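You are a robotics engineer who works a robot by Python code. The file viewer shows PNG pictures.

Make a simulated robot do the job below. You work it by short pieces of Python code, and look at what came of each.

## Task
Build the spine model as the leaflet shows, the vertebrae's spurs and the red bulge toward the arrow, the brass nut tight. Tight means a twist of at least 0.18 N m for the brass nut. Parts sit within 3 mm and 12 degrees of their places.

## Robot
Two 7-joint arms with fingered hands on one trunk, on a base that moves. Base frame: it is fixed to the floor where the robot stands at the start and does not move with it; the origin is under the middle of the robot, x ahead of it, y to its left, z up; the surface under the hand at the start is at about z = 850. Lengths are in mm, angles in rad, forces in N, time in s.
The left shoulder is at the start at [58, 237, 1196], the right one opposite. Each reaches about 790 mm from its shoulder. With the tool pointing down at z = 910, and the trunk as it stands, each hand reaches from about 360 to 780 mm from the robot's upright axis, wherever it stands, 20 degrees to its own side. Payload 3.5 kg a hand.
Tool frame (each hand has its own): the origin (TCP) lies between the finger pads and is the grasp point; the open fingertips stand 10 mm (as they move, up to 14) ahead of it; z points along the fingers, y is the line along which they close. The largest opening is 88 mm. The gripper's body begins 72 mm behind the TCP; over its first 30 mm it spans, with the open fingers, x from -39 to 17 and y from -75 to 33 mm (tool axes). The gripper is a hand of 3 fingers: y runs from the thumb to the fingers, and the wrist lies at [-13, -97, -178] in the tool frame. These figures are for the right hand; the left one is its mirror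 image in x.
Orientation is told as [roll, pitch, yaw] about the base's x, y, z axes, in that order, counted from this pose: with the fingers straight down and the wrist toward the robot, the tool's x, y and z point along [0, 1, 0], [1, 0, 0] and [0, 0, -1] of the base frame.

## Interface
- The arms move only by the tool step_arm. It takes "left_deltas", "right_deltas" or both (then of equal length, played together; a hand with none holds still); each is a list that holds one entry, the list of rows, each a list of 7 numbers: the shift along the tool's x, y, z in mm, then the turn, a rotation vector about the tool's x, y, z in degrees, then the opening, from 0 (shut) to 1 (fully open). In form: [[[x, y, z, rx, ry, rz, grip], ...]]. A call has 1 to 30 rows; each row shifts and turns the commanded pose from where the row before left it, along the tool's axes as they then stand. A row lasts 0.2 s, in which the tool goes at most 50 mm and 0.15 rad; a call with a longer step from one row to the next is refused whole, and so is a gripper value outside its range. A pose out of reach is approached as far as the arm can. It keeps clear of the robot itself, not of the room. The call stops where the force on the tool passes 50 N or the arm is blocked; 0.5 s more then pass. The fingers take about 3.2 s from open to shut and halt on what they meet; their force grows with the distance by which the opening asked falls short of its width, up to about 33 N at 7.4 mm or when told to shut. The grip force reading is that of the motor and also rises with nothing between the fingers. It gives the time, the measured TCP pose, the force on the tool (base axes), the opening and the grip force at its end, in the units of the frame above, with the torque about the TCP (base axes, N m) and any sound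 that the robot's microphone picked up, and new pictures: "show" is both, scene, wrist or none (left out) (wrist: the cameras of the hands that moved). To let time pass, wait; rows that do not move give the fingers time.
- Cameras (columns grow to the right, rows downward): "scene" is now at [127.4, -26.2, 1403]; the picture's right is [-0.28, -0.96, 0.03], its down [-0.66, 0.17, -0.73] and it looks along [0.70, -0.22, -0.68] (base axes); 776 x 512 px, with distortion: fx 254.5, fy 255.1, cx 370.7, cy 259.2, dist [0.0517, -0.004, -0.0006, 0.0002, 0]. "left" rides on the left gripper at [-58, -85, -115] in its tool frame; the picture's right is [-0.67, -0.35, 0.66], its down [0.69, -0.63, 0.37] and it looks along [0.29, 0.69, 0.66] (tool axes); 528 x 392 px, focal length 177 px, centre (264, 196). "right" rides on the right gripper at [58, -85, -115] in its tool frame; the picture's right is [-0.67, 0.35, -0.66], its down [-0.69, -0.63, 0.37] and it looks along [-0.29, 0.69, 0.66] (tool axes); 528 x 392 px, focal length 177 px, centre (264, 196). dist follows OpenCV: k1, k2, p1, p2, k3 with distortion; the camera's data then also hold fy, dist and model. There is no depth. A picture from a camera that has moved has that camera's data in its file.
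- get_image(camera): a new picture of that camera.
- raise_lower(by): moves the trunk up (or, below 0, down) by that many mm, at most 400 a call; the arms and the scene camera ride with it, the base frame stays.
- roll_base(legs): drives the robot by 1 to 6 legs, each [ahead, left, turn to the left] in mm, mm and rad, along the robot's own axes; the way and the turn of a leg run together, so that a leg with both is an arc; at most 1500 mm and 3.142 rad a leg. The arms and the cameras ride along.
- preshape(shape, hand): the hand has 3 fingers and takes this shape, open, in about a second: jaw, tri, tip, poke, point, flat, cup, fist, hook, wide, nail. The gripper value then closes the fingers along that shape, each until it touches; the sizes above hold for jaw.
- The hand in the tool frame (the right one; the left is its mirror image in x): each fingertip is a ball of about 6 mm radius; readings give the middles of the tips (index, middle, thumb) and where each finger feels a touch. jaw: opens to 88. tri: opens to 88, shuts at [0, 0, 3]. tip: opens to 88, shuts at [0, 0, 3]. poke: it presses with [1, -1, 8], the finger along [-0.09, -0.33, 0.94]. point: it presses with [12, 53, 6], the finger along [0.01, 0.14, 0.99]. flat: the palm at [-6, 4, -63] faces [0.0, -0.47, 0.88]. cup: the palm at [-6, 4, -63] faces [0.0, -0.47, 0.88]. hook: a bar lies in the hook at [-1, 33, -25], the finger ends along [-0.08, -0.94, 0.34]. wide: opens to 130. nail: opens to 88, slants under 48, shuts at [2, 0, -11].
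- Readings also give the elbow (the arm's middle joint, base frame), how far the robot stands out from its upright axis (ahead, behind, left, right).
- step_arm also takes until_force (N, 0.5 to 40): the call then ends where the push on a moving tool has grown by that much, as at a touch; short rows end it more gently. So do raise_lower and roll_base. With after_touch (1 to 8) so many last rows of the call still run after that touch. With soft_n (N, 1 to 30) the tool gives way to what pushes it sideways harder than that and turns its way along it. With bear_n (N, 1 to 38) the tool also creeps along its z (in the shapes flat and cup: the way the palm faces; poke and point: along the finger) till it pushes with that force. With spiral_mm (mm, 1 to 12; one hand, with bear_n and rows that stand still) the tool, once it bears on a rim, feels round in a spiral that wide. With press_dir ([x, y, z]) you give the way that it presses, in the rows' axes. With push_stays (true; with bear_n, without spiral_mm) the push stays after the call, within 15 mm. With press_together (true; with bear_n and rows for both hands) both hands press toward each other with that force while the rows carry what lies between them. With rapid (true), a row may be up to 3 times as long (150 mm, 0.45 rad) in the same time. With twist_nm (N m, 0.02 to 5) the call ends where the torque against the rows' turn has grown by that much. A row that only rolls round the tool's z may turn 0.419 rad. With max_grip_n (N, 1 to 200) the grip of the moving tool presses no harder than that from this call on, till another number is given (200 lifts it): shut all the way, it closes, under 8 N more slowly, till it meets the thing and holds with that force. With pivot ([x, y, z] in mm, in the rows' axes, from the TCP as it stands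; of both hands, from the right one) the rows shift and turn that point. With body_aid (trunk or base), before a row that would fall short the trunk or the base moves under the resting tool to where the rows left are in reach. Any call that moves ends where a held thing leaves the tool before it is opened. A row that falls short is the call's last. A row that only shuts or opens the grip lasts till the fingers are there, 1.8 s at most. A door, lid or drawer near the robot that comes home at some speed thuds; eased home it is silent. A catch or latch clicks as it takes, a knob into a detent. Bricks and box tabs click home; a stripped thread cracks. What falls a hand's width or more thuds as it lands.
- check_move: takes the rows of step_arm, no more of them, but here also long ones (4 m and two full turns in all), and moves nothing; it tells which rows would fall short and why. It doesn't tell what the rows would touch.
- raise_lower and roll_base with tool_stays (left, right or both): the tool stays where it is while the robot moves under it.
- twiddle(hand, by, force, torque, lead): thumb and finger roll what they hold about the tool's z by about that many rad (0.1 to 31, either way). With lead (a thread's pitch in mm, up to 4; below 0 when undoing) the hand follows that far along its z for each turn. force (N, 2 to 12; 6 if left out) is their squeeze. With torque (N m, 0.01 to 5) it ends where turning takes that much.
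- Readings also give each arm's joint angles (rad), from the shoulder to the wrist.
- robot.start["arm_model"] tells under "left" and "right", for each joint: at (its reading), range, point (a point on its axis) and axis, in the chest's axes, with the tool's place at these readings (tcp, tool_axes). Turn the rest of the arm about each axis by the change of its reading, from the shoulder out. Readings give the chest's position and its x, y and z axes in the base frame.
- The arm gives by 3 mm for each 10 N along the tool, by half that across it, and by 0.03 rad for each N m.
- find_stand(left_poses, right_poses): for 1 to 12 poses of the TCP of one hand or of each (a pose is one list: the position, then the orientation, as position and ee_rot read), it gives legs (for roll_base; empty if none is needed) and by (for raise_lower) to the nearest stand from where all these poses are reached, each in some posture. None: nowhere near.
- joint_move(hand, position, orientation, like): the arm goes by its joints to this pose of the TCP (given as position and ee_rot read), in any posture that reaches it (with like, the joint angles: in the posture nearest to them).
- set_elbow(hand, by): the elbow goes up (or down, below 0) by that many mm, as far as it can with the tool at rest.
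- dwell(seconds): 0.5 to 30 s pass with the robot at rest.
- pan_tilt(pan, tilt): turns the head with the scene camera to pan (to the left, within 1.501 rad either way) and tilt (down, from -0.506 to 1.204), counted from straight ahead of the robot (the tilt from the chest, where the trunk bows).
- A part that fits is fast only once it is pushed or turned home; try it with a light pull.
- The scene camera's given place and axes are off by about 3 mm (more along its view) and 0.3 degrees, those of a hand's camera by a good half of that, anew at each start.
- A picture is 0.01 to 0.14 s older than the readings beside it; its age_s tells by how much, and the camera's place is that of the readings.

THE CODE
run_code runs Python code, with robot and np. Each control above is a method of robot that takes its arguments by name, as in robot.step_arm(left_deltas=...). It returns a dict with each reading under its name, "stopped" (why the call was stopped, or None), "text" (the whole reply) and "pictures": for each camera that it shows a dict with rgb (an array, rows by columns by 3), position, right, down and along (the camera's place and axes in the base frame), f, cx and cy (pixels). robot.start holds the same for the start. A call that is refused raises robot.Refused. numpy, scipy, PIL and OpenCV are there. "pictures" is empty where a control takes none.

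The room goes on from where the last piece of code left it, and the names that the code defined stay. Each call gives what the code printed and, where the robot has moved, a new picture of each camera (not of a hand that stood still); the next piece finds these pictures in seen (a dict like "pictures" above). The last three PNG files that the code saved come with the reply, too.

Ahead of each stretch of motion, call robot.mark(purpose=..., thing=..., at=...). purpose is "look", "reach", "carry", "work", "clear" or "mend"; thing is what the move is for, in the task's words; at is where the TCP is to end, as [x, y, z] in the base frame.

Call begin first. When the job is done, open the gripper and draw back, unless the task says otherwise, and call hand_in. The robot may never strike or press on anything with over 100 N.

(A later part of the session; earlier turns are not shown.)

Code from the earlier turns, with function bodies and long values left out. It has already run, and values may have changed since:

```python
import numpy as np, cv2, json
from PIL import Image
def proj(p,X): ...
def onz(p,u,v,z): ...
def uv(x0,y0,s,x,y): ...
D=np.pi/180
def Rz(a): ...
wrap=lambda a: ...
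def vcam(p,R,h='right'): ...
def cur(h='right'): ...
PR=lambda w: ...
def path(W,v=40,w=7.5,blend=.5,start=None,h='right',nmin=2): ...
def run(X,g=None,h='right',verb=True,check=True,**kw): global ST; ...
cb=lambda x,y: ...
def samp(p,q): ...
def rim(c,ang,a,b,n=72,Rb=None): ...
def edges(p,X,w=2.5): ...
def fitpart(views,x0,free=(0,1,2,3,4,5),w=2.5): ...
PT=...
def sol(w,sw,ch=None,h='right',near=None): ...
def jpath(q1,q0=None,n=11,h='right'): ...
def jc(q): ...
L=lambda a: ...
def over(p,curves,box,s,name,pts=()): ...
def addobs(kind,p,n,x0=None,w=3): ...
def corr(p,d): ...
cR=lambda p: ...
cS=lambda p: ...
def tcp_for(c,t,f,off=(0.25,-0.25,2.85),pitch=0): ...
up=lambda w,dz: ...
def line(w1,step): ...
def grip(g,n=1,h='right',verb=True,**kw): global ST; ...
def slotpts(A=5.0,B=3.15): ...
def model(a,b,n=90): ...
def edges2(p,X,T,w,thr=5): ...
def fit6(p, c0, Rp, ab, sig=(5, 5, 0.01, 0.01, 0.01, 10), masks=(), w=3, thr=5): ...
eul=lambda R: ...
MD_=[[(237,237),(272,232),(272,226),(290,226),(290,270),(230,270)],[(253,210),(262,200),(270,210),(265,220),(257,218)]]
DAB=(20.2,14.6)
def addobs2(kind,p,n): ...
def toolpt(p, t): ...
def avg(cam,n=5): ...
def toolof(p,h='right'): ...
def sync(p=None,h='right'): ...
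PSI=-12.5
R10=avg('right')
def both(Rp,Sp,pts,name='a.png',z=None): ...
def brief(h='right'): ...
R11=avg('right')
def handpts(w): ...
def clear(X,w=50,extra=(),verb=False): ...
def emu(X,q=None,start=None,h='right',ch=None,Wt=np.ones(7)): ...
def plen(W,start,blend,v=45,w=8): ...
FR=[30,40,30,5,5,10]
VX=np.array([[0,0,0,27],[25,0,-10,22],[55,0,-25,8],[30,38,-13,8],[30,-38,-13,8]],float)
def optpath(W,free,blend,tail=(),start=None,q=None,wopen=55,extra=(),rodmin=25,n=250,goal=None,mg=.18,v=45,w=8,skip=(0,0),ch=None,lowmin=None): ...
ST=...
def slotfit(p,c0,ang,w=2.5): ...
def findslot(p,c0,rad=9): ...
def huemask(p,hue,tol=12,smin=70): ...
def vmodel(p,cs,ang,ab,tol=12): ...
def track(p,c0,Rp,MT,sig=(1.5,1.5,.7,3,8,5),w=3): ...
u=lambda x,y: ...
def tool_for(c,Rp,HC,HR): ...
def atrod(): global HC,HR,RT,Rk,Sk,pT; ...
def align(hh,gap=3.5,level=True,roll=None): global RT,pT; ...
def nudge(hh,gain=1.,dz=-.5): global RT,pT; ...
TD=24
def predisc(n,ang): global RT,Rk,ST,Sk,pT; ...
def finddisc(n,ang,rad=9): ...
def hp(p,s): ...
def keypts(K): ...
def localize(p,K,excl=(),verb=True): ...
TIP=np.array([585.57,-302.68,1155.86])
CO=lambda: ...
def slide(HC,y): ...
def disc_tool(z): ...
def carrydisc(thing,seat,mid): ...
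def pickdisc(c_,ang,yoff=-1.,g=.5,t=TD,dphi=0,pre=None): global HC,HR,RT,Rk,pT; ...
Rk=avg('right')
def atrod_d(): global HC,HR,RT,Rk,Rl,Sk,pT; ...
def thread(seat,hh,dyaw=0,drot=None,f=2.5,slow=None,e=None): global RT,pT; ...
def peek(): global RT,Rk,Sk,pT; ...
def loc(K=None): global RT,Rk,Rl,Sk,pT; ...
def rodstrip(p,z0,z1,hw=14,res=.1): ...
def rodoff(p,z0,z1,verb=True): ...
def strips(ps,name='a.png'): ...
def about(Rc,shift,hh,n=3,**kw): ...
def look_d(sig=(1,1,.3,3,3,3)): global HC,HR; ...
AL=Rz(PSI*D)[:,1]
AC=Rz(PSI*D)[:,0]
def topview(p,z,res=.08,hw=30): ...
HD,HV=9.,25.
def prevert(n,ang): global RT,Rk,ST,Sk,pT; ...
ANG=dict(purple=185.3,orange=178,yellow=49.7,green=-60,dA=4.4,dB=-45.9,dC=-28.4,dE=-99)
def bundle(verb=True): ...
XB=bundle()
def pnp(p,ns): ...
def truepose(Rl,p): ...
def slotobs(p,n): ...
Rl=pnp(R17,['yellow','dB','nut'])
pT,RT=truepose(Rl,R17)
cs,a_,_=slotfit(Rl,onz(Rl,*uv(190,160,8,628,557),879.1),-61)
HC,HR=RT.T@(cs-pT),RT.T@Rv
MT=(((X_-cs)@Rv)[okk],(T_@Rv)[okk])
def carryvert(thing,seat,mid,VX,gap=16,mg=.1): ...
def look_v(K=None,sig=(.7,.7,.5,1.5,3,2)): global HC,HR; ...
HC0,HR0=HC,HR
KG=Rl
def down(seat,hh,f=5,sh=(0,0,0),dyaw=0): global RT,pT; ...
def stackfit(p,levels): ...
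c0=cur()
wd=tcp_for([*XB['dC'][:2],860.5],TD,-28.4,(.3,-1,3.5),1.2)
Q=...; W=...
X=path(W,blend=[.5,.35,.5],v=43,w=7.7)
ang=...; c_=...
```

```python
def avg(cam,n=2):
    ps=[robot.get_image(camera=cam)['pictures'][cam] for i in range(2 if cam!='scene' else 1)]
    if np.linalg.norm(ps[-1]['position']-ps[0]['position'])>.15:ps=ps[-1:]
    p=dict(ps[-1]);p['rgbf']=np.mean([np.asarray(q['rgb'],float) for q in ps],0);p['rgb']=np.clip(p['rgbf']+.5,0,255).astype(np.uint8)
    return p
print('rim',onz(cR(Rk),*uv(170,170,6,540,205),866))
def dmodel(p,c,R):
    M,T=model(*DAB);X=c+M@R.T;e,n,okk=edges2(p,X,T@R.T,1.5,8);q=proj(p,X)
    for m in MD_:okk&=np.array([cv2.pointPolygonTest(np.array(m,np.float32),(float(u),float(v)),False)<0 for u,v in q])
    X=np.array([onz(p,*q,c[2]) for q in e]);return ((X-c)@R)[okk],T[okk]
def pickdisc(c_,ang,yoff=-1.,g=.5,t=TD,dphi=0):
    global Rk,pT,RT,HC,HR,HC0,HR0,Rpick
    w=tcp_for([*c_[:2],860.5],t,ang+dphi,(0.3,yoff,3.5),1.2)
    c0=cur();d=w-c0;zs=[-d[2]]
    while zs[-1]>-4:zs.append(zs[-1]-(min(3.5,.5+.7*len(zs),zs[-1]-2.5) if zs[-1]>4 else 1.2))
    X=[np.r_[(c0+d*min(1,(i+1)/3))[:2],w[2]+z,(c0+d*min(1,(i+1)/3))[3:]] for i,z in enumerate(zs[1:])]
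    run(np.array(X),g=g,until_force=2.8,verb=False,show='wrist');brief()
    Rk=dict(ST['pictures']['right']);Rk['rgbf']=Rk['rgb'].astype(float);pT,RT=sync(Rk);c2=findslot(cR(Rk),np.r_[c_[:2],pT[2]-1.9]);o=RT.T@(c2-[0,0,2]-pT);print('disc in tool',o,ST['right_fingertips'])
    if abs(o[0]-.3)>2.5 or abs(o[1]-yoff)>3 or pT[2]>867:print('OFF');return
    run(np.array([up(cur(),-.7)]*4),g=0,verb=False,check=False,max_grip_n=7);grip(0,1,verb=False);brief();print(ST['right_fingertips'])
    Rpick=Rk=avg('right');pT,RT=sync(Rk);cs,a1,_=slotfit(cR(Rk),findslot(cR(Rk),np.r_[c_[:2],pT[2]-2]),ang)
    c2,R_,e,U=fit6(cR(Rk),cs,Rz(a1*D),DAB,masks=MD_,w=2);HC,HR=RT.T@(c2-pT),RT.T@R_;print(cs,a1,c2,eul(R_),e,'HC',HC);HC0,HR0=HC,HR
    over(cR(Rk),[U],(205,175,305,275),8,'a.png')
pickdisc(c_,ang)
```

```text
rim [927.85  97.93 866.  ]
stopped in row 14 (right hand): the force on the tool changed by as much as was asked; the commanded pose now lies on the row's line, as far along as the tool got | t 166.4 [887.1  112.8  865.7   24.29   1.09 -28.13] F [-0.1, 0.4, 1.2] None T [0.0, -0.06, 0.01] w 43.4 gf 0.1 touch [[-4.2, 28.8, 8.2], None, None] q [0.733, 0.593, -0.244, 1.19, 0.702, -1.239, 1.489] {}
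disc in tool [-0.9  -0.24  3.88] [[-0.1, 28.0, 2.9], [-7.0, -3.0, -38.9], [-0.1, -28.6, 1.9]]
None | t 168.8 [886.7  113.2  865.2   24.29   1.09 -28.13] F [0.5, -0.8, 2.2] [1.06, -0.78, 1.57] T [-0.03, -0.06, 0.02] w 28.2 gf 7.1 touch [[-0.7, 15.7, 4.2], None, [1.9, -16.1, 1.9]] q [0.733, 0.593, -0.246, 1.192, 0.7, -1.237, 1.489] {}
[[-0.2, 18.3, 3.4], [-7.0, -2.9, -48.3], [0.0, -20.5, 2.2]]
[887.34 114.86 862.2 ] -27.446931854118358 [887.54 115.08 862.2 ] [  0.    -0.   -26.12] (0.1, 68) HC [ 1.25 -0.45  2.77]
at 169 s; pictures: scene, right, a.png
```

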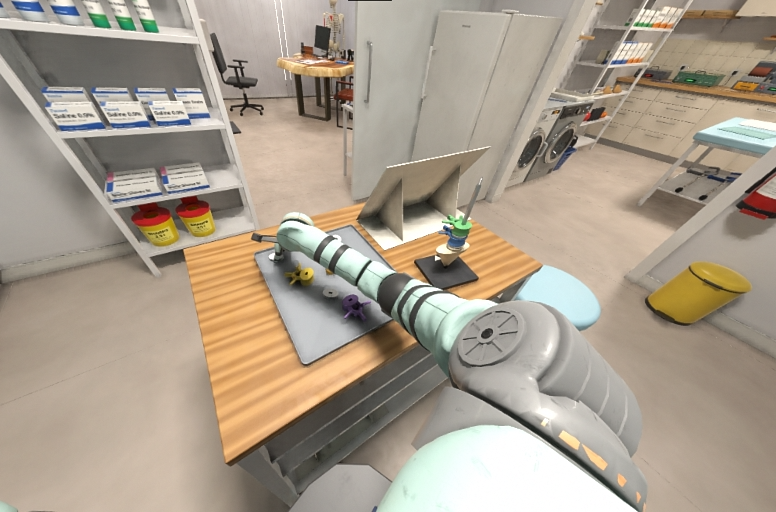

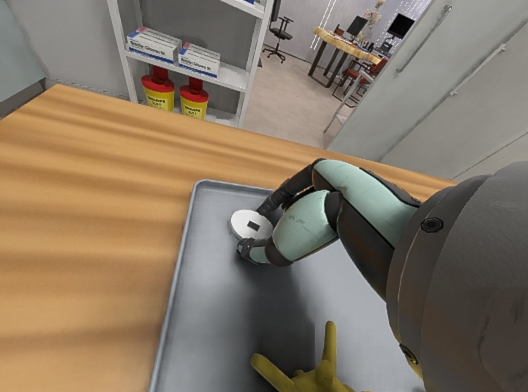

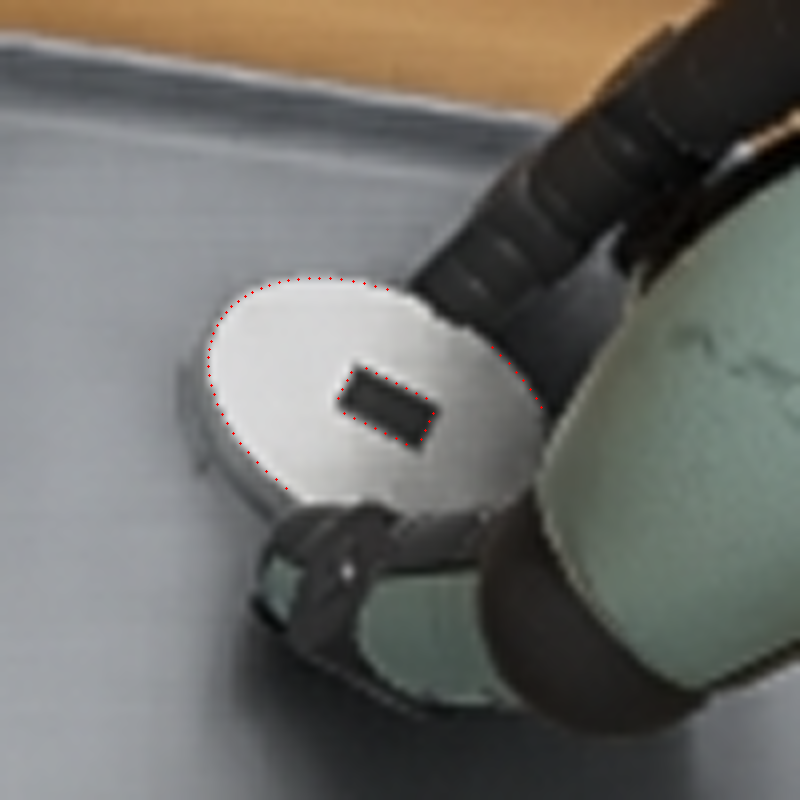

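```python
HC=HC0=slide(HC,-.9)
def carrydisc(thing,seat,mid,gap=9):
    c0=cur();wr=disc_tool(TIP[2]+HD+gap);pre=[up(c0,z) for z in(3,9)]
    W2,X2,Q2=optpath([up(c0,90),mid,wr+[8,10,42,0,0,0],wr],{1:[30,40,30,1,1,10]},.5,start=pre[-1],tail=[up(wr,-z) for z in(30,(wr[2]-seat)/2,wr[2]-seat-10)],extra=[[0,0,5,20]],rodmin=15,skip=(0,4),n=100,lowmin=935,v=36)
    print(Q2[-4:]);X2=np.vstack([pre,X2]);clear(X2,30)
    robot.mark(purpose='carry',thing=thing,at=[585,-305,seat+11])
    if run(X2,verb=False):brief();return not ST['stopped']
def thumbshift(p,ref=None):
    ref=ref or R11;f=lambda q:cv2.resize(np.log(q['rgbf'].mean(2)+20).astype(np.float32),None,fx=5,fy=5,interpolation=cv2.INTER_CUBIC)
    A=f(ref)[241*5:261*5,237*5:256*5];B=f(p)[236*5:266*5,232*5:261*5];r=cv2.matchTemplate(B,A,cv2.TM_CCOEFF_NORMED);_,mx,_,lc=cv2.minMaxLoc(r);d=(np.array(lc)-25)/5
    cam=cR(vcam(np.zeros(3),np.eye(3)));t0=np.array([3,-24,-8.]);J=np.stack([proj(cam,t0+e)[0]-proj(cam,t0)[0] for e in np.eye(3)[:2]],1)
    return np.linalg.solve(J,d),round(mx,2)
def look_d(K=None):
    global HC,HR
    loc(K);ts,q_=thumbshift(Rk);cs,a1,_=slotfit(Rl,findslot(Rl,pT+RT@HC,7),eul(RT@HR0)[2]);HC=slide(RT.T@(cs-pT),-1.2+ts[1]);print('thumb',ts,q_,'slot yaw',round(a1,1),'tray-based',eul(RT@HR0))
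    c_,R_,e,U=fit6(Rl,pT+RT@HC,RT@HR0,DAB,sig=(.1,.1,.05,4,1,2),masks=MD_,w=2,thr=12);HR=RT.T@R_
    bo=c_+R_@[0,0,-HD]-TIP;print('top',Rz(-PSI*D)@(c_-TIP),'bottom across/along',Rz(-PSI*D)@bo,eul(R_),e,'HC',HC,ST['right_fingertips'])
    tv=topview(Rl,c_[2],hw=35.2)[:880,90:-90]
    Image.fromarray(np.hstack([tv,strips([Rl,cS(Sk)],None)])).save('a.png')
print(thumbshift(Rpick),thumbshift(R10))
if carrydisc('second plain disc',1025,[720,-60,1100,24,0,-20]):look_d()
```

```text
(array([-0.66,  0.31]), 0.55) (array([-0.37,  0.09]), 0.97)
cost 14.7 rows 21 minmargin 0.61 err 0.003
[[ 887.  113.  954.   24.    1.  -28.]
 [ 760.  -63. 1034.   24.   -0.  -22.]
 [ 594. -295. 1217.   24.    1.  -15.]
 [ 586. -305. 1175.   24.    1.  -15.]]
[[-0.19  1.28  1.27  1.38  2.22 -2.25  0.96]
 [-0.16  1.2   1.24  1.42  2.16 -2.23  0.92]
 [-0.12  1.08  1.22  1.47  2.07 -2.2   0.85]
 [-0.06  0.92  1.2   1.5   1.93 -2.17  0.72]]
card 53 rod [360, 360, 360, 360, 349, 321, 290, 258, 225, 193, 163, 136, 112, 94, 80, 69, 60, 58, 58, 39, 29, 17, 11] low [851, 855, 863, 878, 904, 933, 953, 968, 982, 995, 1009, 1024, 1040, 1056, 1074, 1091, 1110, 1128, 1146, 1163, 1178, 1172, 1161]
None | t 173.9 [ 585.8  -302.7  1175.7    23.84    1.03  -14.78] F [0.3, -1.3, 0.1] None T [0.02, -0.03, 0.03] w 29.3 gf 2.8 touch [[1.4, 15.6, 3.0], None, [0.5, -16.4, 1.5]] q [-0.166, 1.293, 1.278, 1.391, 2.234, -2.292, 1.005] {}
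loc [ 0.28  0.75  1.33  0.07 -0.08  0.03] sd [0.19 0.19 0.13] shift at TCP [ 0.47 -0.47 -1.3 ] n 48604
thumb [-0.8 -0.3] 0.84 slot yaw -14.1 tray-based [ -0.45  -0.16 -12.66]
top [-0.89  2.17 19.63] bottom across/along [-0.94  2.35 10.63] [  1.14   0.31 -10.9 ] (0.19, 61) HC [ 1.96 -1.5   1.17] [[-0.2, 18.3, 3.4], [-7.0, -3.0, -46.8], [0.1, -20.8, 1.8]]
at 174 s; pictures: scene, right, a.png
```

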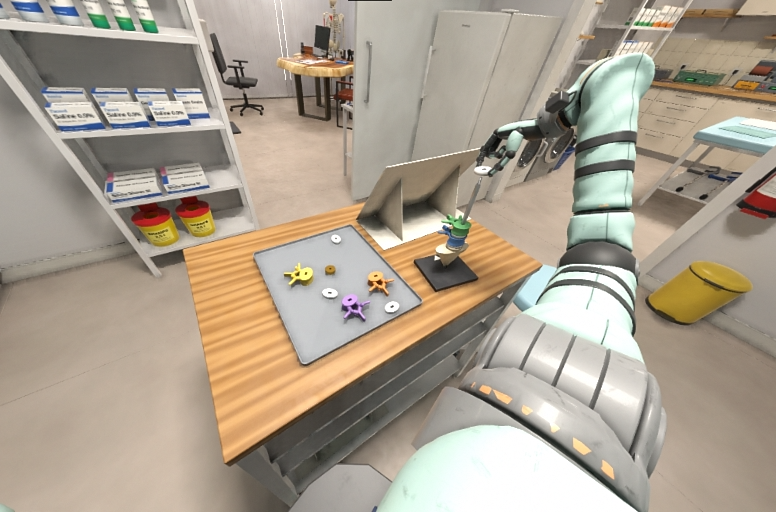

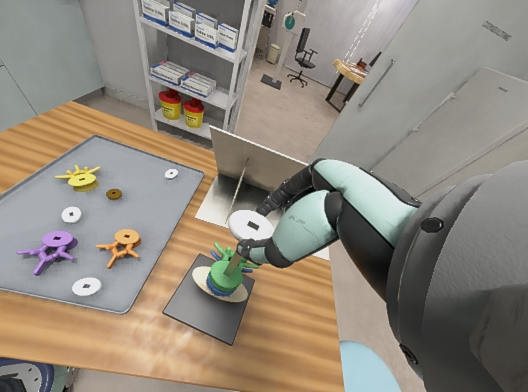

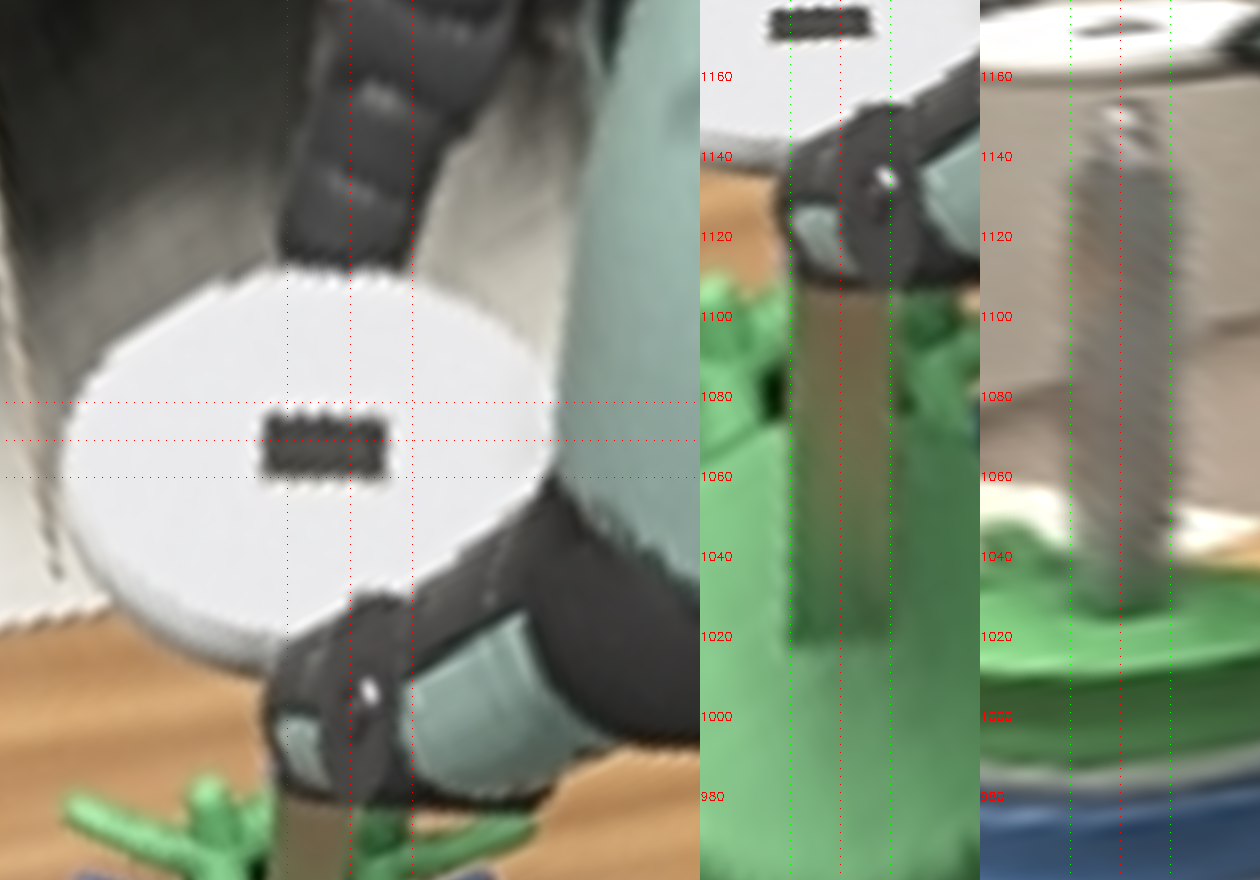

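```python
def enter(hh,e,dyaw=0,depth=9,f=1.8):
    global pT,RT
    gap=(pT+RT@(HC+HR@[0,0,-hh]))[2]-TIP[2];c0=cur();d=about(Rz(dyaw*D),-np.array(e),hh,1)[0]-c0
    zs=list(np.array([.15,.45,.75,1])*(gap-1)) if gap>4 else [.2,.4]
    while zs[-1]<gap+depth:zs.append(zs[-1]+(1. if zs[-1]<gap+3.5 else 2))
    run(np.array([up(c0+d*min(1,(i+1)/2),-z) for i,z in enumerate(zs)]),until_force=f,verb=False,check=False);brief();pT,RT=PR(cur())
    return not ST['stopped']
def slidedown(seat,hh,f=3.5):
    global pT,RT
    z0=(pT+RT@(HC+HR@[0,0,-hh]))[2];dz=z0-seat;c0=cur();zs=[2]
    while zs[-1]<dz+5:
        z=zs[-1];zs.append(z+(1.6 if z>dz-5 else min(5 if z0-z<1130 else 2.3,dz-4.9-z+1)))
    run(np.array([up(c0,-z) for z in zs]),until_force=f,verb=False,check=False);brief()
    pT,RT=PR(cur());print('rows',len(zs),'bottom',pT+RT@(HC+HR@[0,0,-hh])-[*TIP[:2],0],'seat',seat)
if enter(HD,-1.1*AC+2.5*AL):slidedown(1026,HD);peek()
else:look_d()
```

```text
None | t 177.3 [ 584.2  -305.3  1155.3    23.61    1.09  -14.84] F [0.5, 0.3, 0.3] None T [-0.04, -0.02, 0.01] w 29.8 gf 3.5 touch [[1.0, 15.0, 2.9], None, [0.8, -15.8, 1.9]] q [-0.155, 1.239, 1.265, 1.417, 2.194, -2.272, 0.969] {}
stopped in row 30 (right hand): the force on the tool changed by as much as was asked; the commanded pose now lies on the row's line, as far along as the tool got | t 184.2 [ 586.3  -304.7  1038.3    23.89    0.97  -14.78] F [-0.5, -0.8, 0.9] None T [-0.02, -0.01, -0.03] w 26.0 gf 5.5 touch [[1.1, 15.1, 4.2], None, [0.1, -15.3, 1.3]] q [-0.045, 0.93, 1.216, 1.52, 1.944, -2.21, 0.766] {}
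rows 34 bottom [  -0.14    0.73 1029.05] seat 1026
at 184 s; pictures: scene, right, a.png
```

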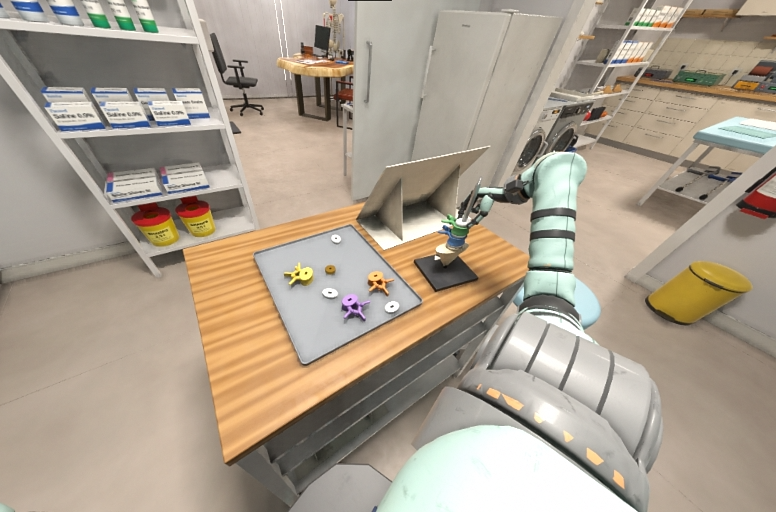

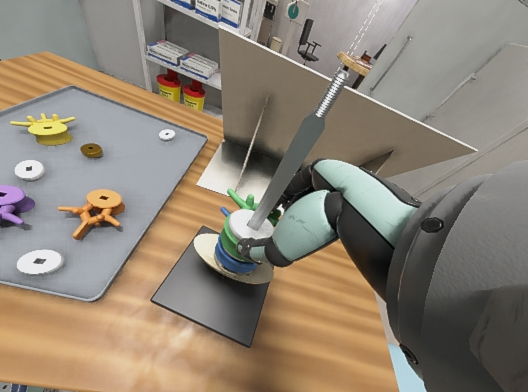

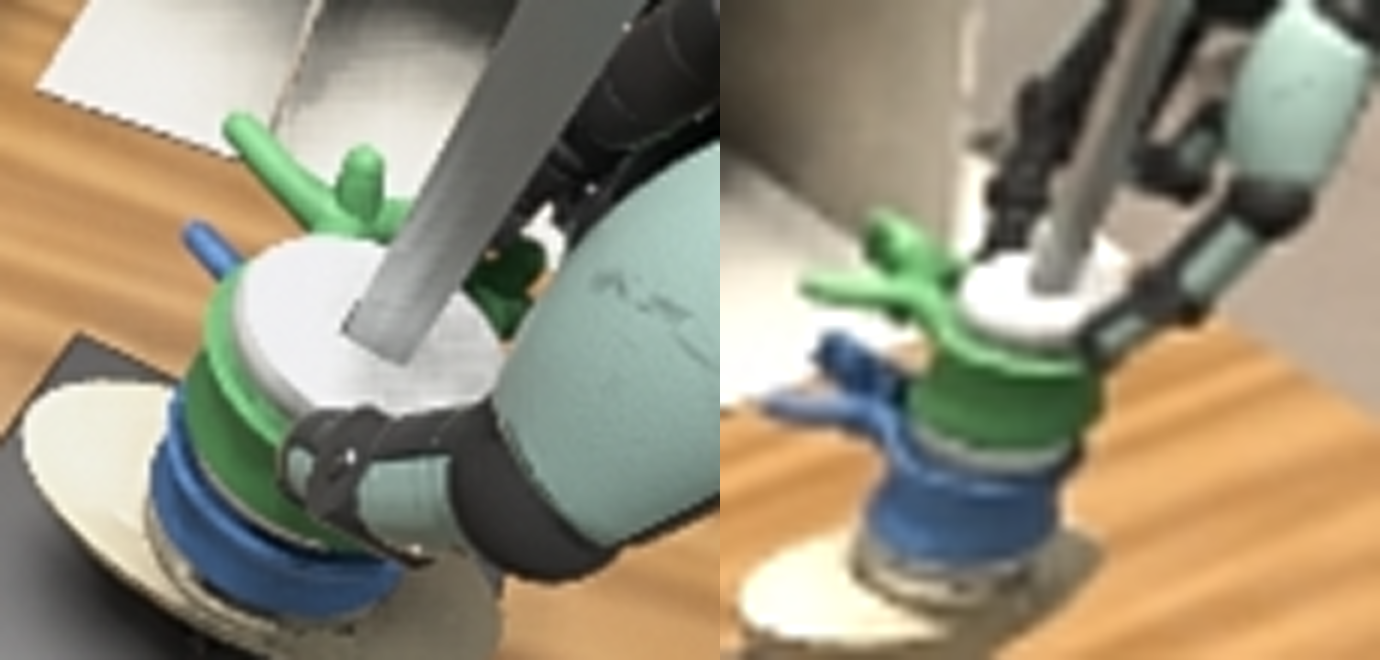

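```python
c0=cur();TV=24
wy=tcp_for([*XB['yellow'][:2],867],TV,-36,(-1.5,-2.5,3))
W,X,Q=optpath([c0+[-4,-16,35,0,0,0],c0+[-10,-25,195,0,0,0],np.r_[700,-30,1060,24,0,-30],up(wy,42)],{1:[8,8,10,2,2,5],2:[30,40,30,2,2,10]},[.5,.35,.5],tail=[wy],skip=(3,0),lowmin=945,n=100,rodmin=27)
print(Q[-1])
robot.mark(purpose='clear',thing='second plain disc',at=L(cur()[:3]))
grip(.52,verb=False);brief()
X=path(W,blend=[.5,.35,.5],v=42,w=7.5);clear(X,56)
robot.mark(purpose='reach',thing='yellow vertebra',at=L(wy[:3]))
if run(X,g=np.clip(np.linspace(.55,1.4,len(X)),0,1),verb=False):brief();prevert('yellow',50.3)
```

```text
cost 15.5 rows 18 minmargin 0.34 err 0.002
[[ 581. -321. 1072.   24.    1.  -15.]
 [ 574. -334. 1217.   21.    1.  -16.]
 [ 698.   17. 1014.   24.    3.  -30.]
 [ 764.   70.  912.   24.    0.  -36.]]
[ 0.36  0.8  -0.27  1.84  0.74 -1.56  1.99]
None | t 185.8 [ 584.4  -304.8  1037.8    23.61    1.2   -14.84] F [0.2, -1.0, -0.2] [-0.07, -0.26, 0.62] T [-0.02, -0.01, 0.06] w 45.8 gf 0.0 touch None q [-0.045, 0.929, 1.216, 1.524, 1.943, -2.208, 0.766] {}
card 116 rod [16, 23, 26, 29, 28, 26, 35, 47, 60, 75, 98, 124, 150, 177, 206, 236, 263, 283, 296] low [1028, 1044, 1074, 1114, 1151, 1165, 1150, 1131, 1112, 1092, 1072, 1052, 1031, 1009, 985, 959, 929, 909, 899]
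None | t 190.2 [764.1   71.5  912.6   23.89   0.06 -35.64] F [-0.9, 0.3, -0.3] None T [0.0, 0.0, -0.02] w 83.1 gf 0.1 touch None q [0.389, 0.808, -0.201, 1.913, 0.853, -1.703, 2.0] {}
at 193 s; pictures: scene, right, a.png, b.png
```

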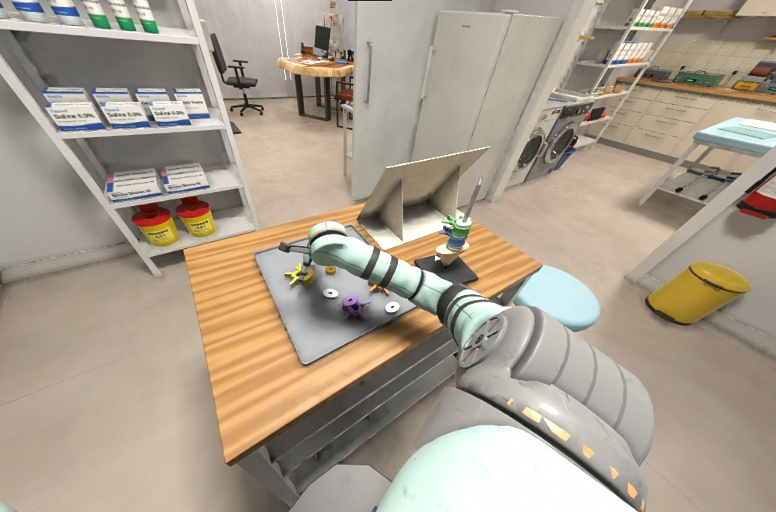

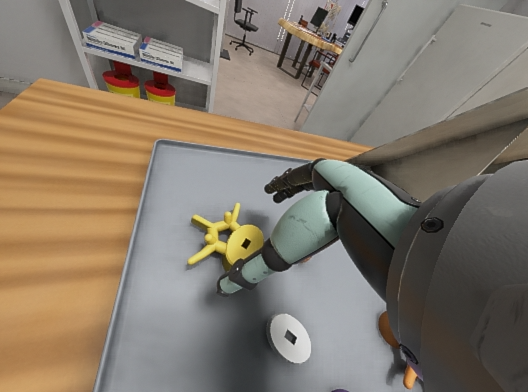

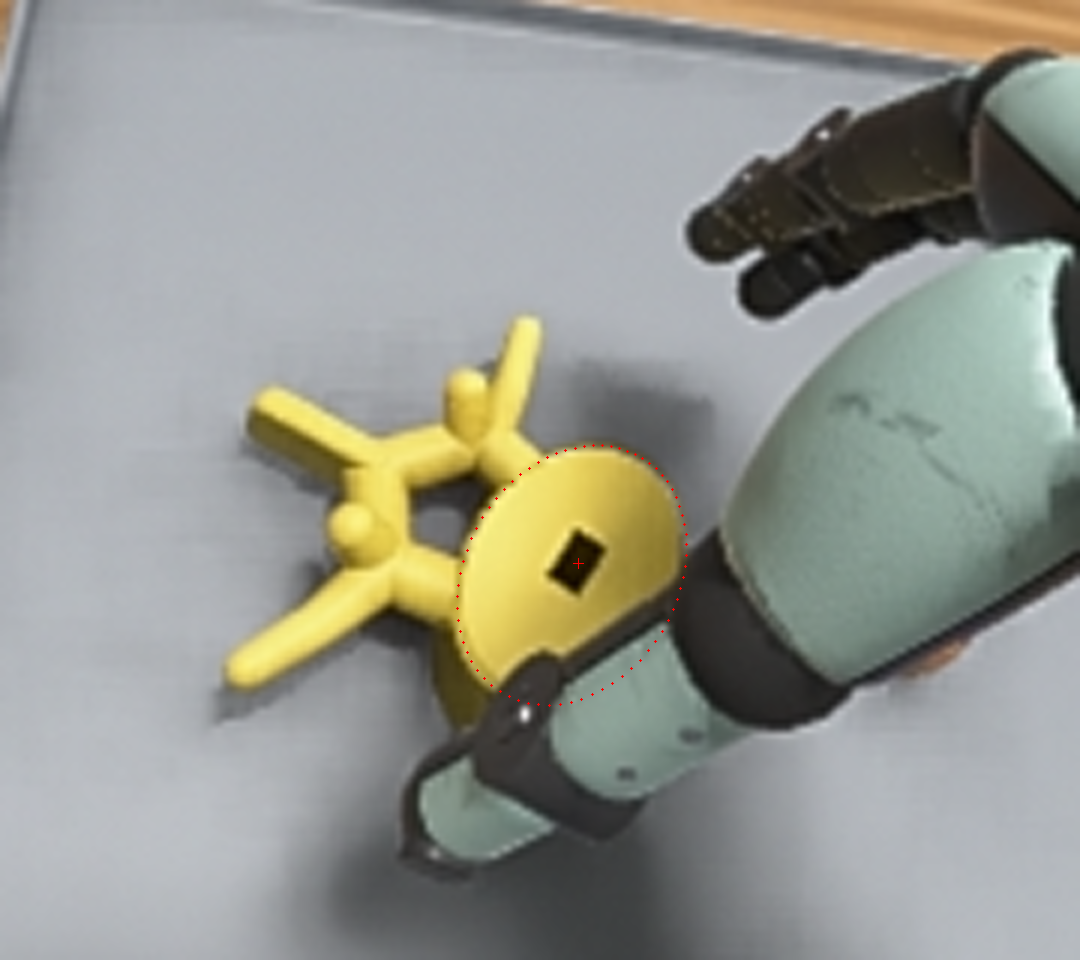

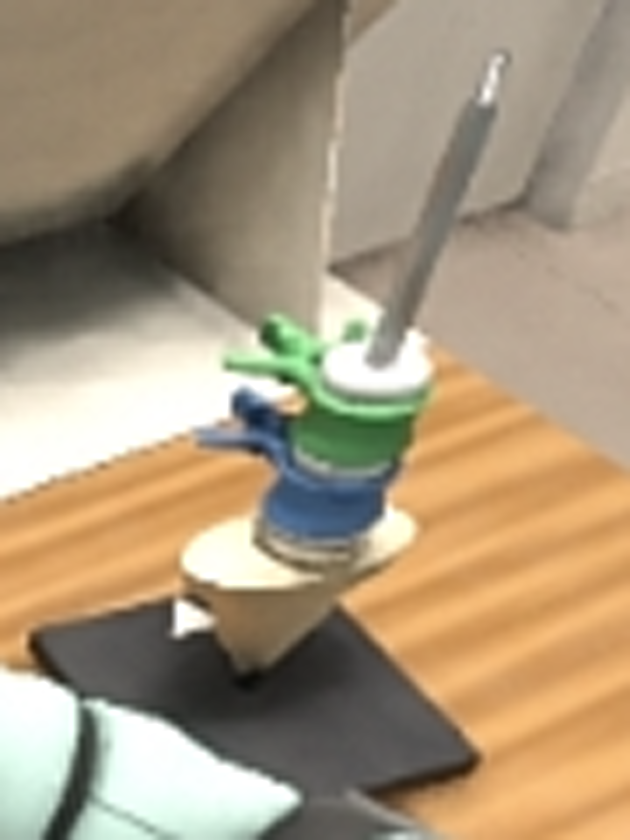

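```python
def pickvert(n,f,others,g=.72,t=TV):
    global Rk,Rl,pT,RT,HC,HR,HC0,HR0,MT,cs,Rpick
    cs,a_,_=slotfit(cR(Rk),findslot(cR(Rk),XB[n]),ANG[n]);print(cs,a_)
    w=tcp_for([*((cs+XB[n])/2)[:2],867],t,f,(-1.5,-2.5,3))
    run(path([w],v=12),g=g,verb=False);brief()
    grip(0,2,max_grip_n=10,verb=False);brief();print(ST['right_fingertips'])
    Rpick=Rk=avg('right');sync(Rk);Rl=pnp(Rk,others) if others else cR(Rk);pT,RT=truepose(Rl,Rk)
    cs,a_,_=slotfit(Rl,findslot(Rl,cs),ANG[n]);print(cs,a_)
    MT=vmodel(Rl,cs,a_,PT[n][4:]);HC0,HR0=HC,HR=RT.T@(cs-pT),RT.T@Rz(a_*D);print('HC',HC,len(MT[0]))
    over(Rl,[cs+MT[0]@Rz(a_*D).T],(180,160,310,280),8,'a.png')
pickvert('yellow',-36,['dB'])
```

```text
[761.86  71.91 878.82] 50.00671917035714
None | t 197.1 [764.2   70.8  870.6   24.01  -0.34 -36.15] F [0.5, -0.5, 0.6] None T [-0.02, 0.01, 0.0] w 61.3 gf 0.0 touch None q [0.346, 0.773, -0.248, 1.845, 0.719, -1.566, 1.97] {}
None | t 198.9 [764.2   70.7  870.6   24.01  -0.34 -36.21] F [-0.1, -0.1, -0.5] [0.01, -0.18, 0.03] T [0.02, -0.01, 0.01] w 40.9 gf 9.7 touch [[4.6, 21.3, 2.8], [-7.8, 20.6, 3.2], [1.1, -24.2, 3.3]] q [0.346, 0.773, -0.248, 1.845, 0.719, -1.566, 1.97] {}
[[4.5, 25.2, 2.8], [-9.0, 24.9, 3.2], [0.5, -27.5, 1.5]]
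pnp [ 0.29  0.45 -0.44 -0.03  0.01 -0.  ] [0. 0.]
[764.37  70.36 878.82] 49.26913186899079
HC [ 3.14  0.26 -6.18] 179
at 199 s; pictures: scene, right, a.png
```

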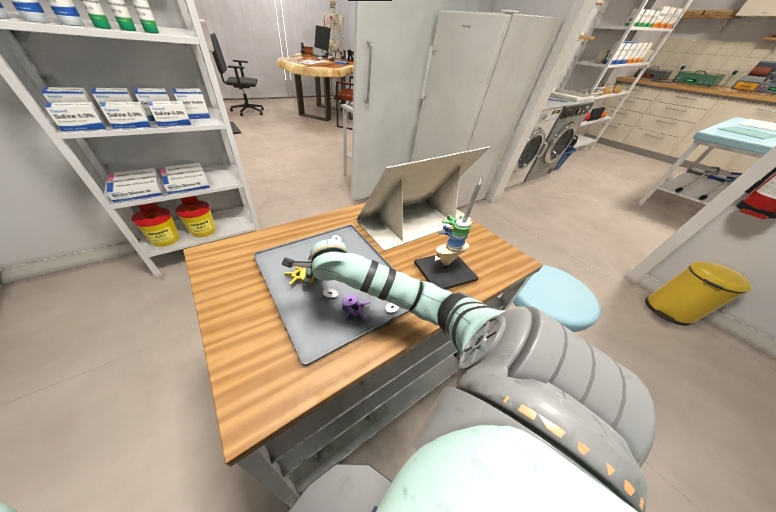

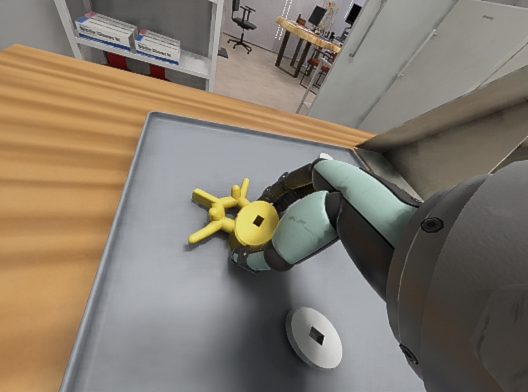

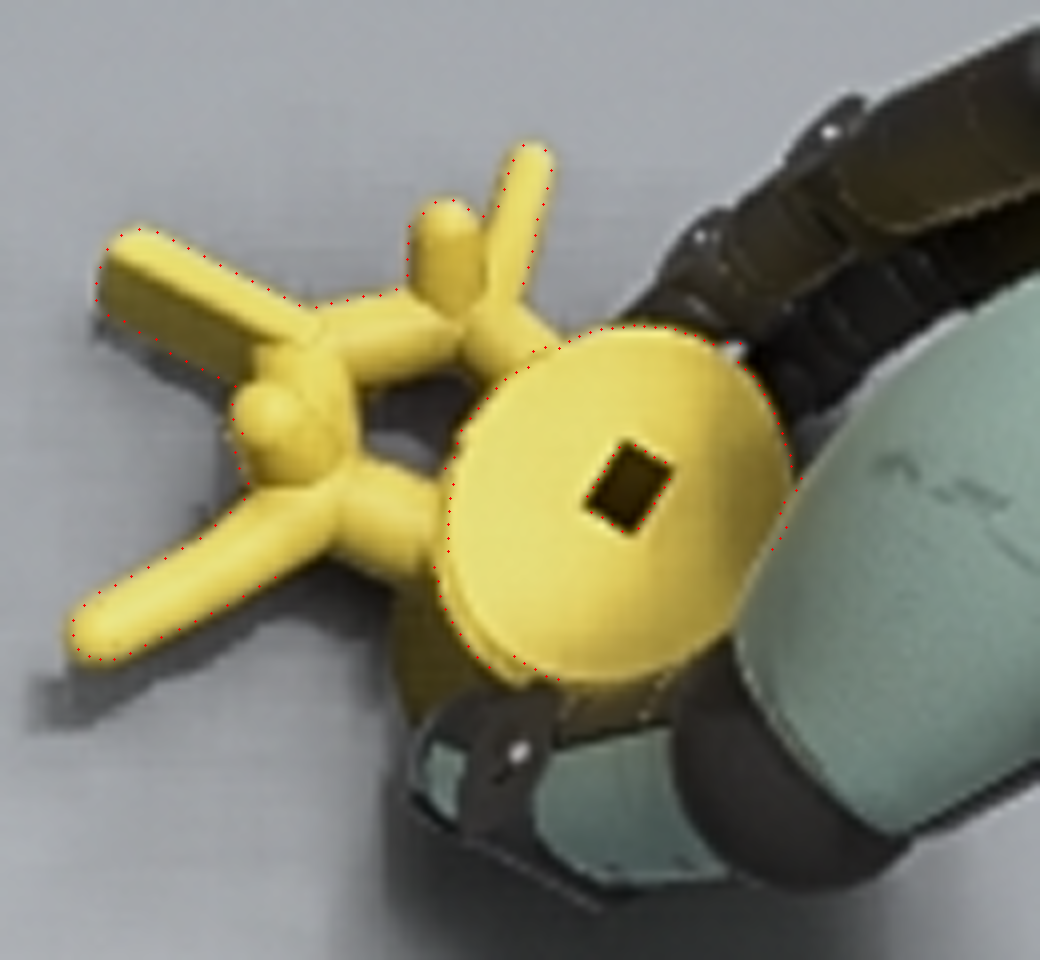

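```python
def tipyaw(p1,p2):
    global MT,HR,HR0
    t1=onz(Rl,*uv(180,160,8,*p1),872.5);t2=onz(Rl,*uv(180,160,8,*p2),872.5);a1=np.arctan2(*(t1-t2)[1::-1])/D+90;a2=np.arctan2(*((t1+t2)/2-cs)[1::-1])/D;a0=eul(RT@HR0)[2]
    d=(.6*wrap((a1-a0)*D)+.15*wrap((a2-a0)*D));print(a1,a2,a0,d/D);MT=(MT[0]@Rz(d),MT[1]@Rz(d));HR=HR0=HR0@Rz(d)
tipyaw((533,162),(98,630))
if carryvert('yellow vertebra',1036,[680,-80,1100,24,0,-55],VX,gap=13):look_v();rodoff(Rl,1060,1100)
```

```text
48.945352818590706 49.04077954531196 49.26913186899083 -0.22852027879190603
[ 585.25 -302.4  1186.94   23.99   -0.17  -97.76]
cost 15.5 rows 18 minmargin 0.10 err 0.004
[[ 765.   70.  962.   24.   -0.  -36.]
 [ 666. -117. 1064.   27.    2.  -55.]
 [ 593. -294. 1229.   24.   -0.  -98.]
 [ 585. -302. 1187.   24.   -0.  -98.]]
[[-0.46  1.42  1.15  1.88  1.95 -2.68  2.88]
 [-0.41  1.34  1.08  1.93  1.85 -2.64  2.85]
 [-0.33  1.21  0.97  1.99  1.69 -2.58  2.78]
 [-0.27  1.03  0.86  2.03  1.41 -2.45  2.64]]
card 99 rod [302, 302, 295, 276, 253, 229, 206, 183, 155, 126, 96, 67, 44, 30, 21, 20, 6, -6] low [849, 865, 893, 925, 949, 969, 986, 1003, 1020, 1040, 1060, 1082, 1104, 1128, 1151, 1172, 1172, 1160]
None | t 203.0 [ 584.2  -303.7  1185.3    24.01    0.    -97.8 ] F [0.1, 0.1, 0.0] None T [0.03, 0.0, -0.03] w 39.5 gf 9.6 touch [[4.1, 22.0, 2.5], [-7.9, 21.3, 3.3], [0.4, -23.5, 2.6]] q [-0.754, 1.463, 1.302, 1.88, 1.871, -2.414, 2.782] {}
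loc [ 0.14 -1.06 -1.75  0.27 -0.1  -0.1 ] sd [1.31 0.99 0.62] shift at TCP [ 0.89 -0.07  2.24] n 5133
top [-1.72  0.12 37.6 ] bottom [-1.34  0.16 12.6 ] across/along [-1.35 -0.13 12.6 ] [  0.26  -0.83 -11.34] (array([-0.1,  0.3, -0.3,  0.2, -0.7,  1. ]), 0.16, 177) [[4.5, 25.2, 2.8], [-8.9, 25.4, 3.9], [-0.6, -27.4, 1.9]]
untracked [-1.36 -0.5  12.94] [  0.04  -0.16 -12.3 ]
  rod z 1060-1100: left 3.8 right -2.8 centre 0.50 width 6.6 (expected 6.1) along [ 0.99 -0.17]
at 203 s; pictures: scene, right, a.png
```

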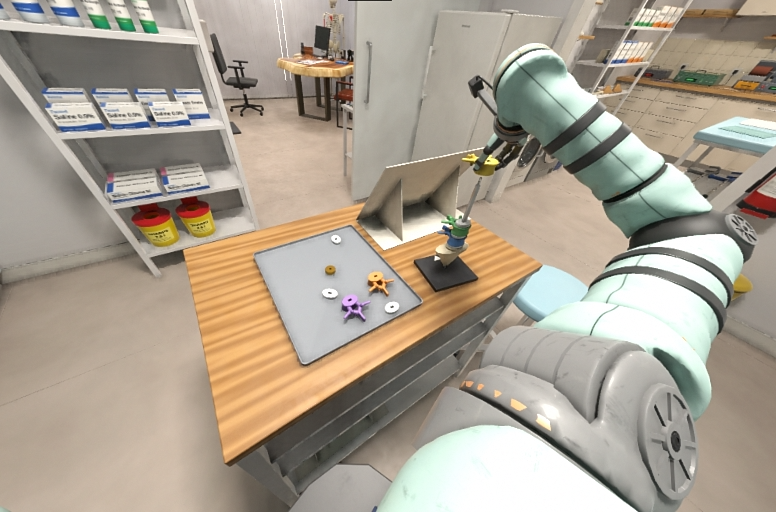

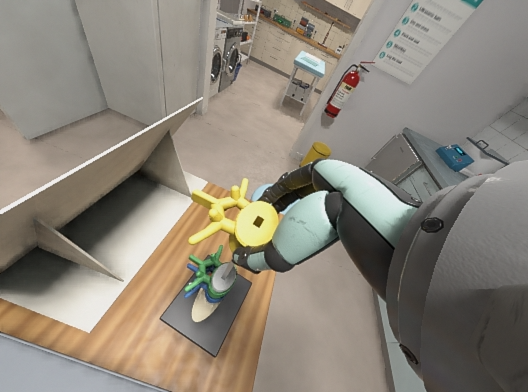

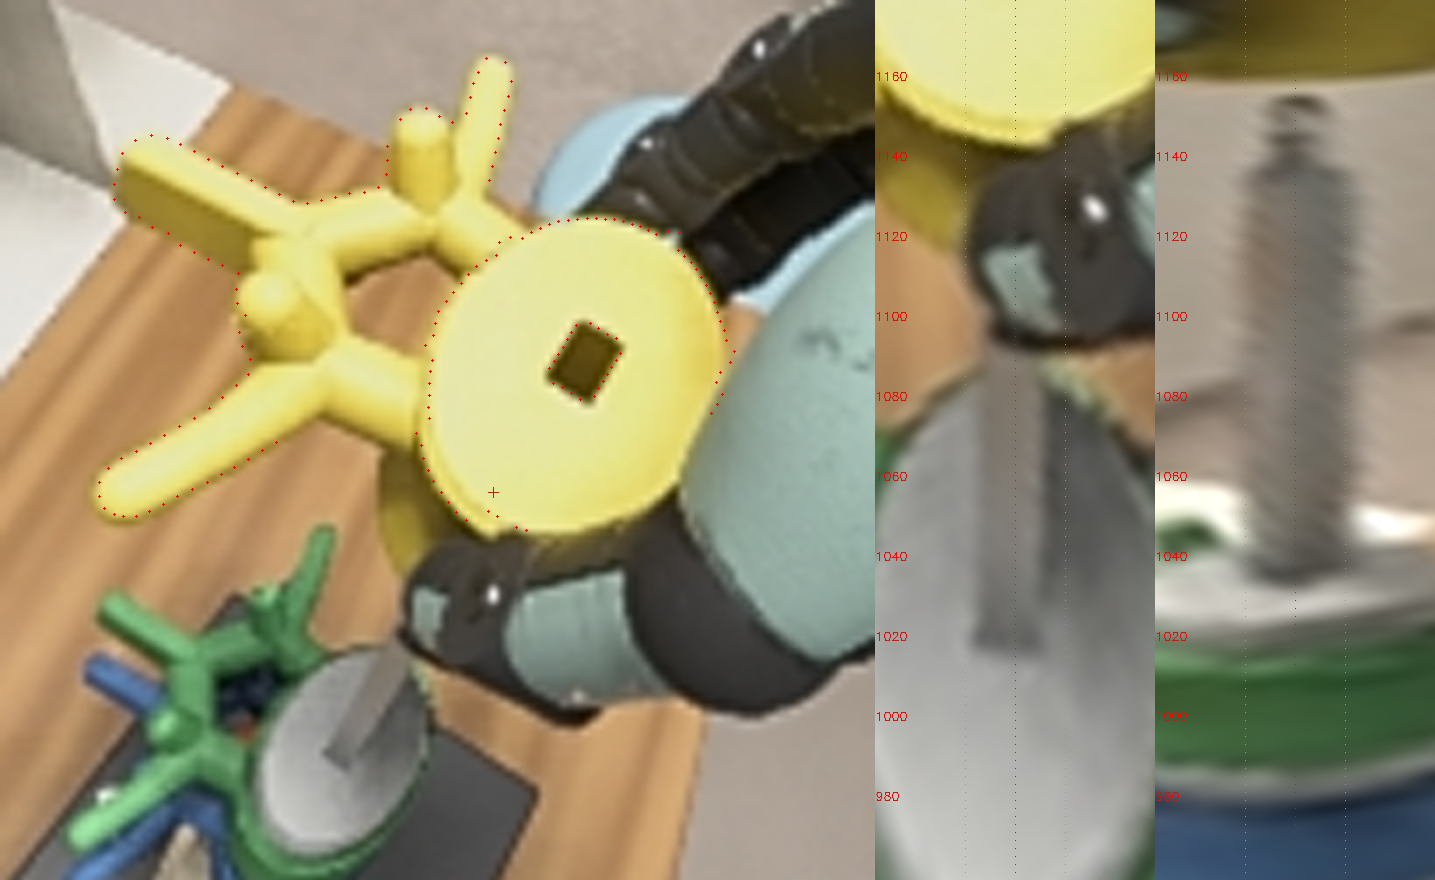

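```python
KV=Rl;print(pT+RT@HC-TIP)
if enter(HV,-1.2*AC-.8*AL,dyaw=-.7,f=2.5):slidedown(1036,HV,f=5);peek()
else:look_v(KV)
```

```text
[-1.72  0.12 37.6 ]
None | t 205.8 [ 584.5  -301.   1162.6    24.35   -0.23  -98.26] F [-1.0, 0.5, 0.0] None T [-0.04, -0.02, -0.03] w 39.5 gf 10.2 touch [[5.1, 22.7, 3.0], [-7.5, 21.1, 3.1], [0.0, -24.0, 2.2]] q [-0.744, 1.429, 1.232, 1.92, 1.798, -2.349, 2.784] {}
stopped in row 30 (right hand): the force on the tool changed by as much as was asked; the commanded pose now lies on the row's line, as far along as the tool got | t 212.5 [ 583.9  -302.3  1054.8    24.35   -0.29  -98.26] F [-0.9, -0.9, 2.3] None T [-0.06, 0.0, -0.02] w 39.4 gf 9.9 touch [[4.7, 22.7, 2.9], [-7.9, 21.0, 3.0], [0.5, -23.7, 3.8]] q [-0.688, 1.288, 0.909, 2.016, 1.456, -2.066, 2.742] {}
rows 31 bottom [  -1.15    0.4  1036.38] seat 1036
at 212 s; pictures: scene, right, a.png
```

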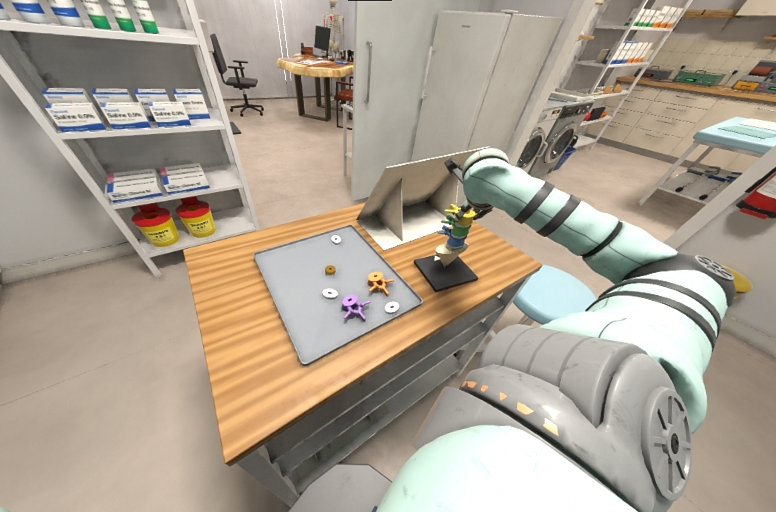

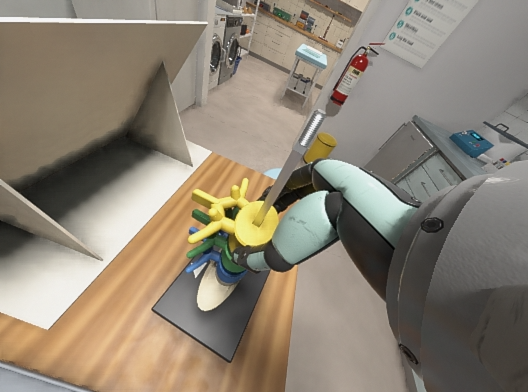

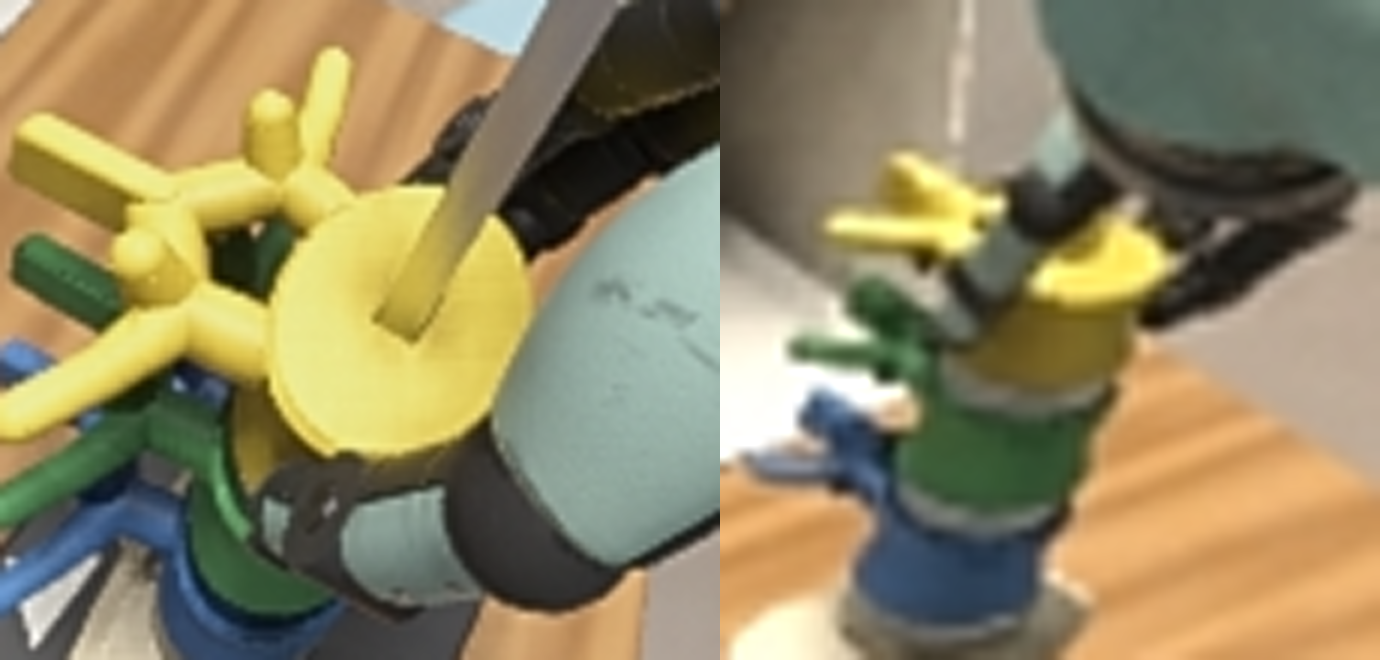

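```python
import inspect
print(cur()); print(XB); print(ANG)
```

```text
[ 584.69 -302.91 1054.12   24.45   -0.23  -98.27]
{'blue': array([617.77, 122.38, 879.03]), 'dA': array([557.47, -74.17, 862.62]), 'dB': array([680.15,  41.4 , 862.62]), 'dC': array([887.95, 114.12, 862.62]), 'dD': array([896.68,  24.04, 862.62]), 'dD2': array([859.67,  63.6 , 862.61]), 'dE': array([875.36, -82.39, 862.59]), 'dR': array([670.5 , 103.2 , 862.61]), 'green': array([755.15, -66.46, 879.12]), 'nut': array([755.31,   1.62, 867.87]), 'orange': array([656.43, -89.43, 879.31]), 'purple': array([621.81,  14.9 , 878.82]), 'tip': array([ 585.96, -302.96, 1154.46]), 'yellow': array([761.49,  71.82, 878.82])}
{'purple': 185.3, 'orange': 178, 'yellow': 49.7, 'green': -60, 'dA': 4.4, 'dB': -45.9, 'dC': -28.4, 'dE': -99, 'dR': -4, 'nut': 0}
at 212 s; pictures: none, as the robot has not moved
```

```python
Sk=avg('scene');Rk=avg('right')
Image.fromarray(Sk['rgb']).resize((1552,1024),Image.LANCZOS).save('a.png')
Image.fromarray(Rk['rgb']).resize((1056,784),Image.LANCZOS).save('b.png')
```

```text
at 212 s; pictures: a.png, b.png
```

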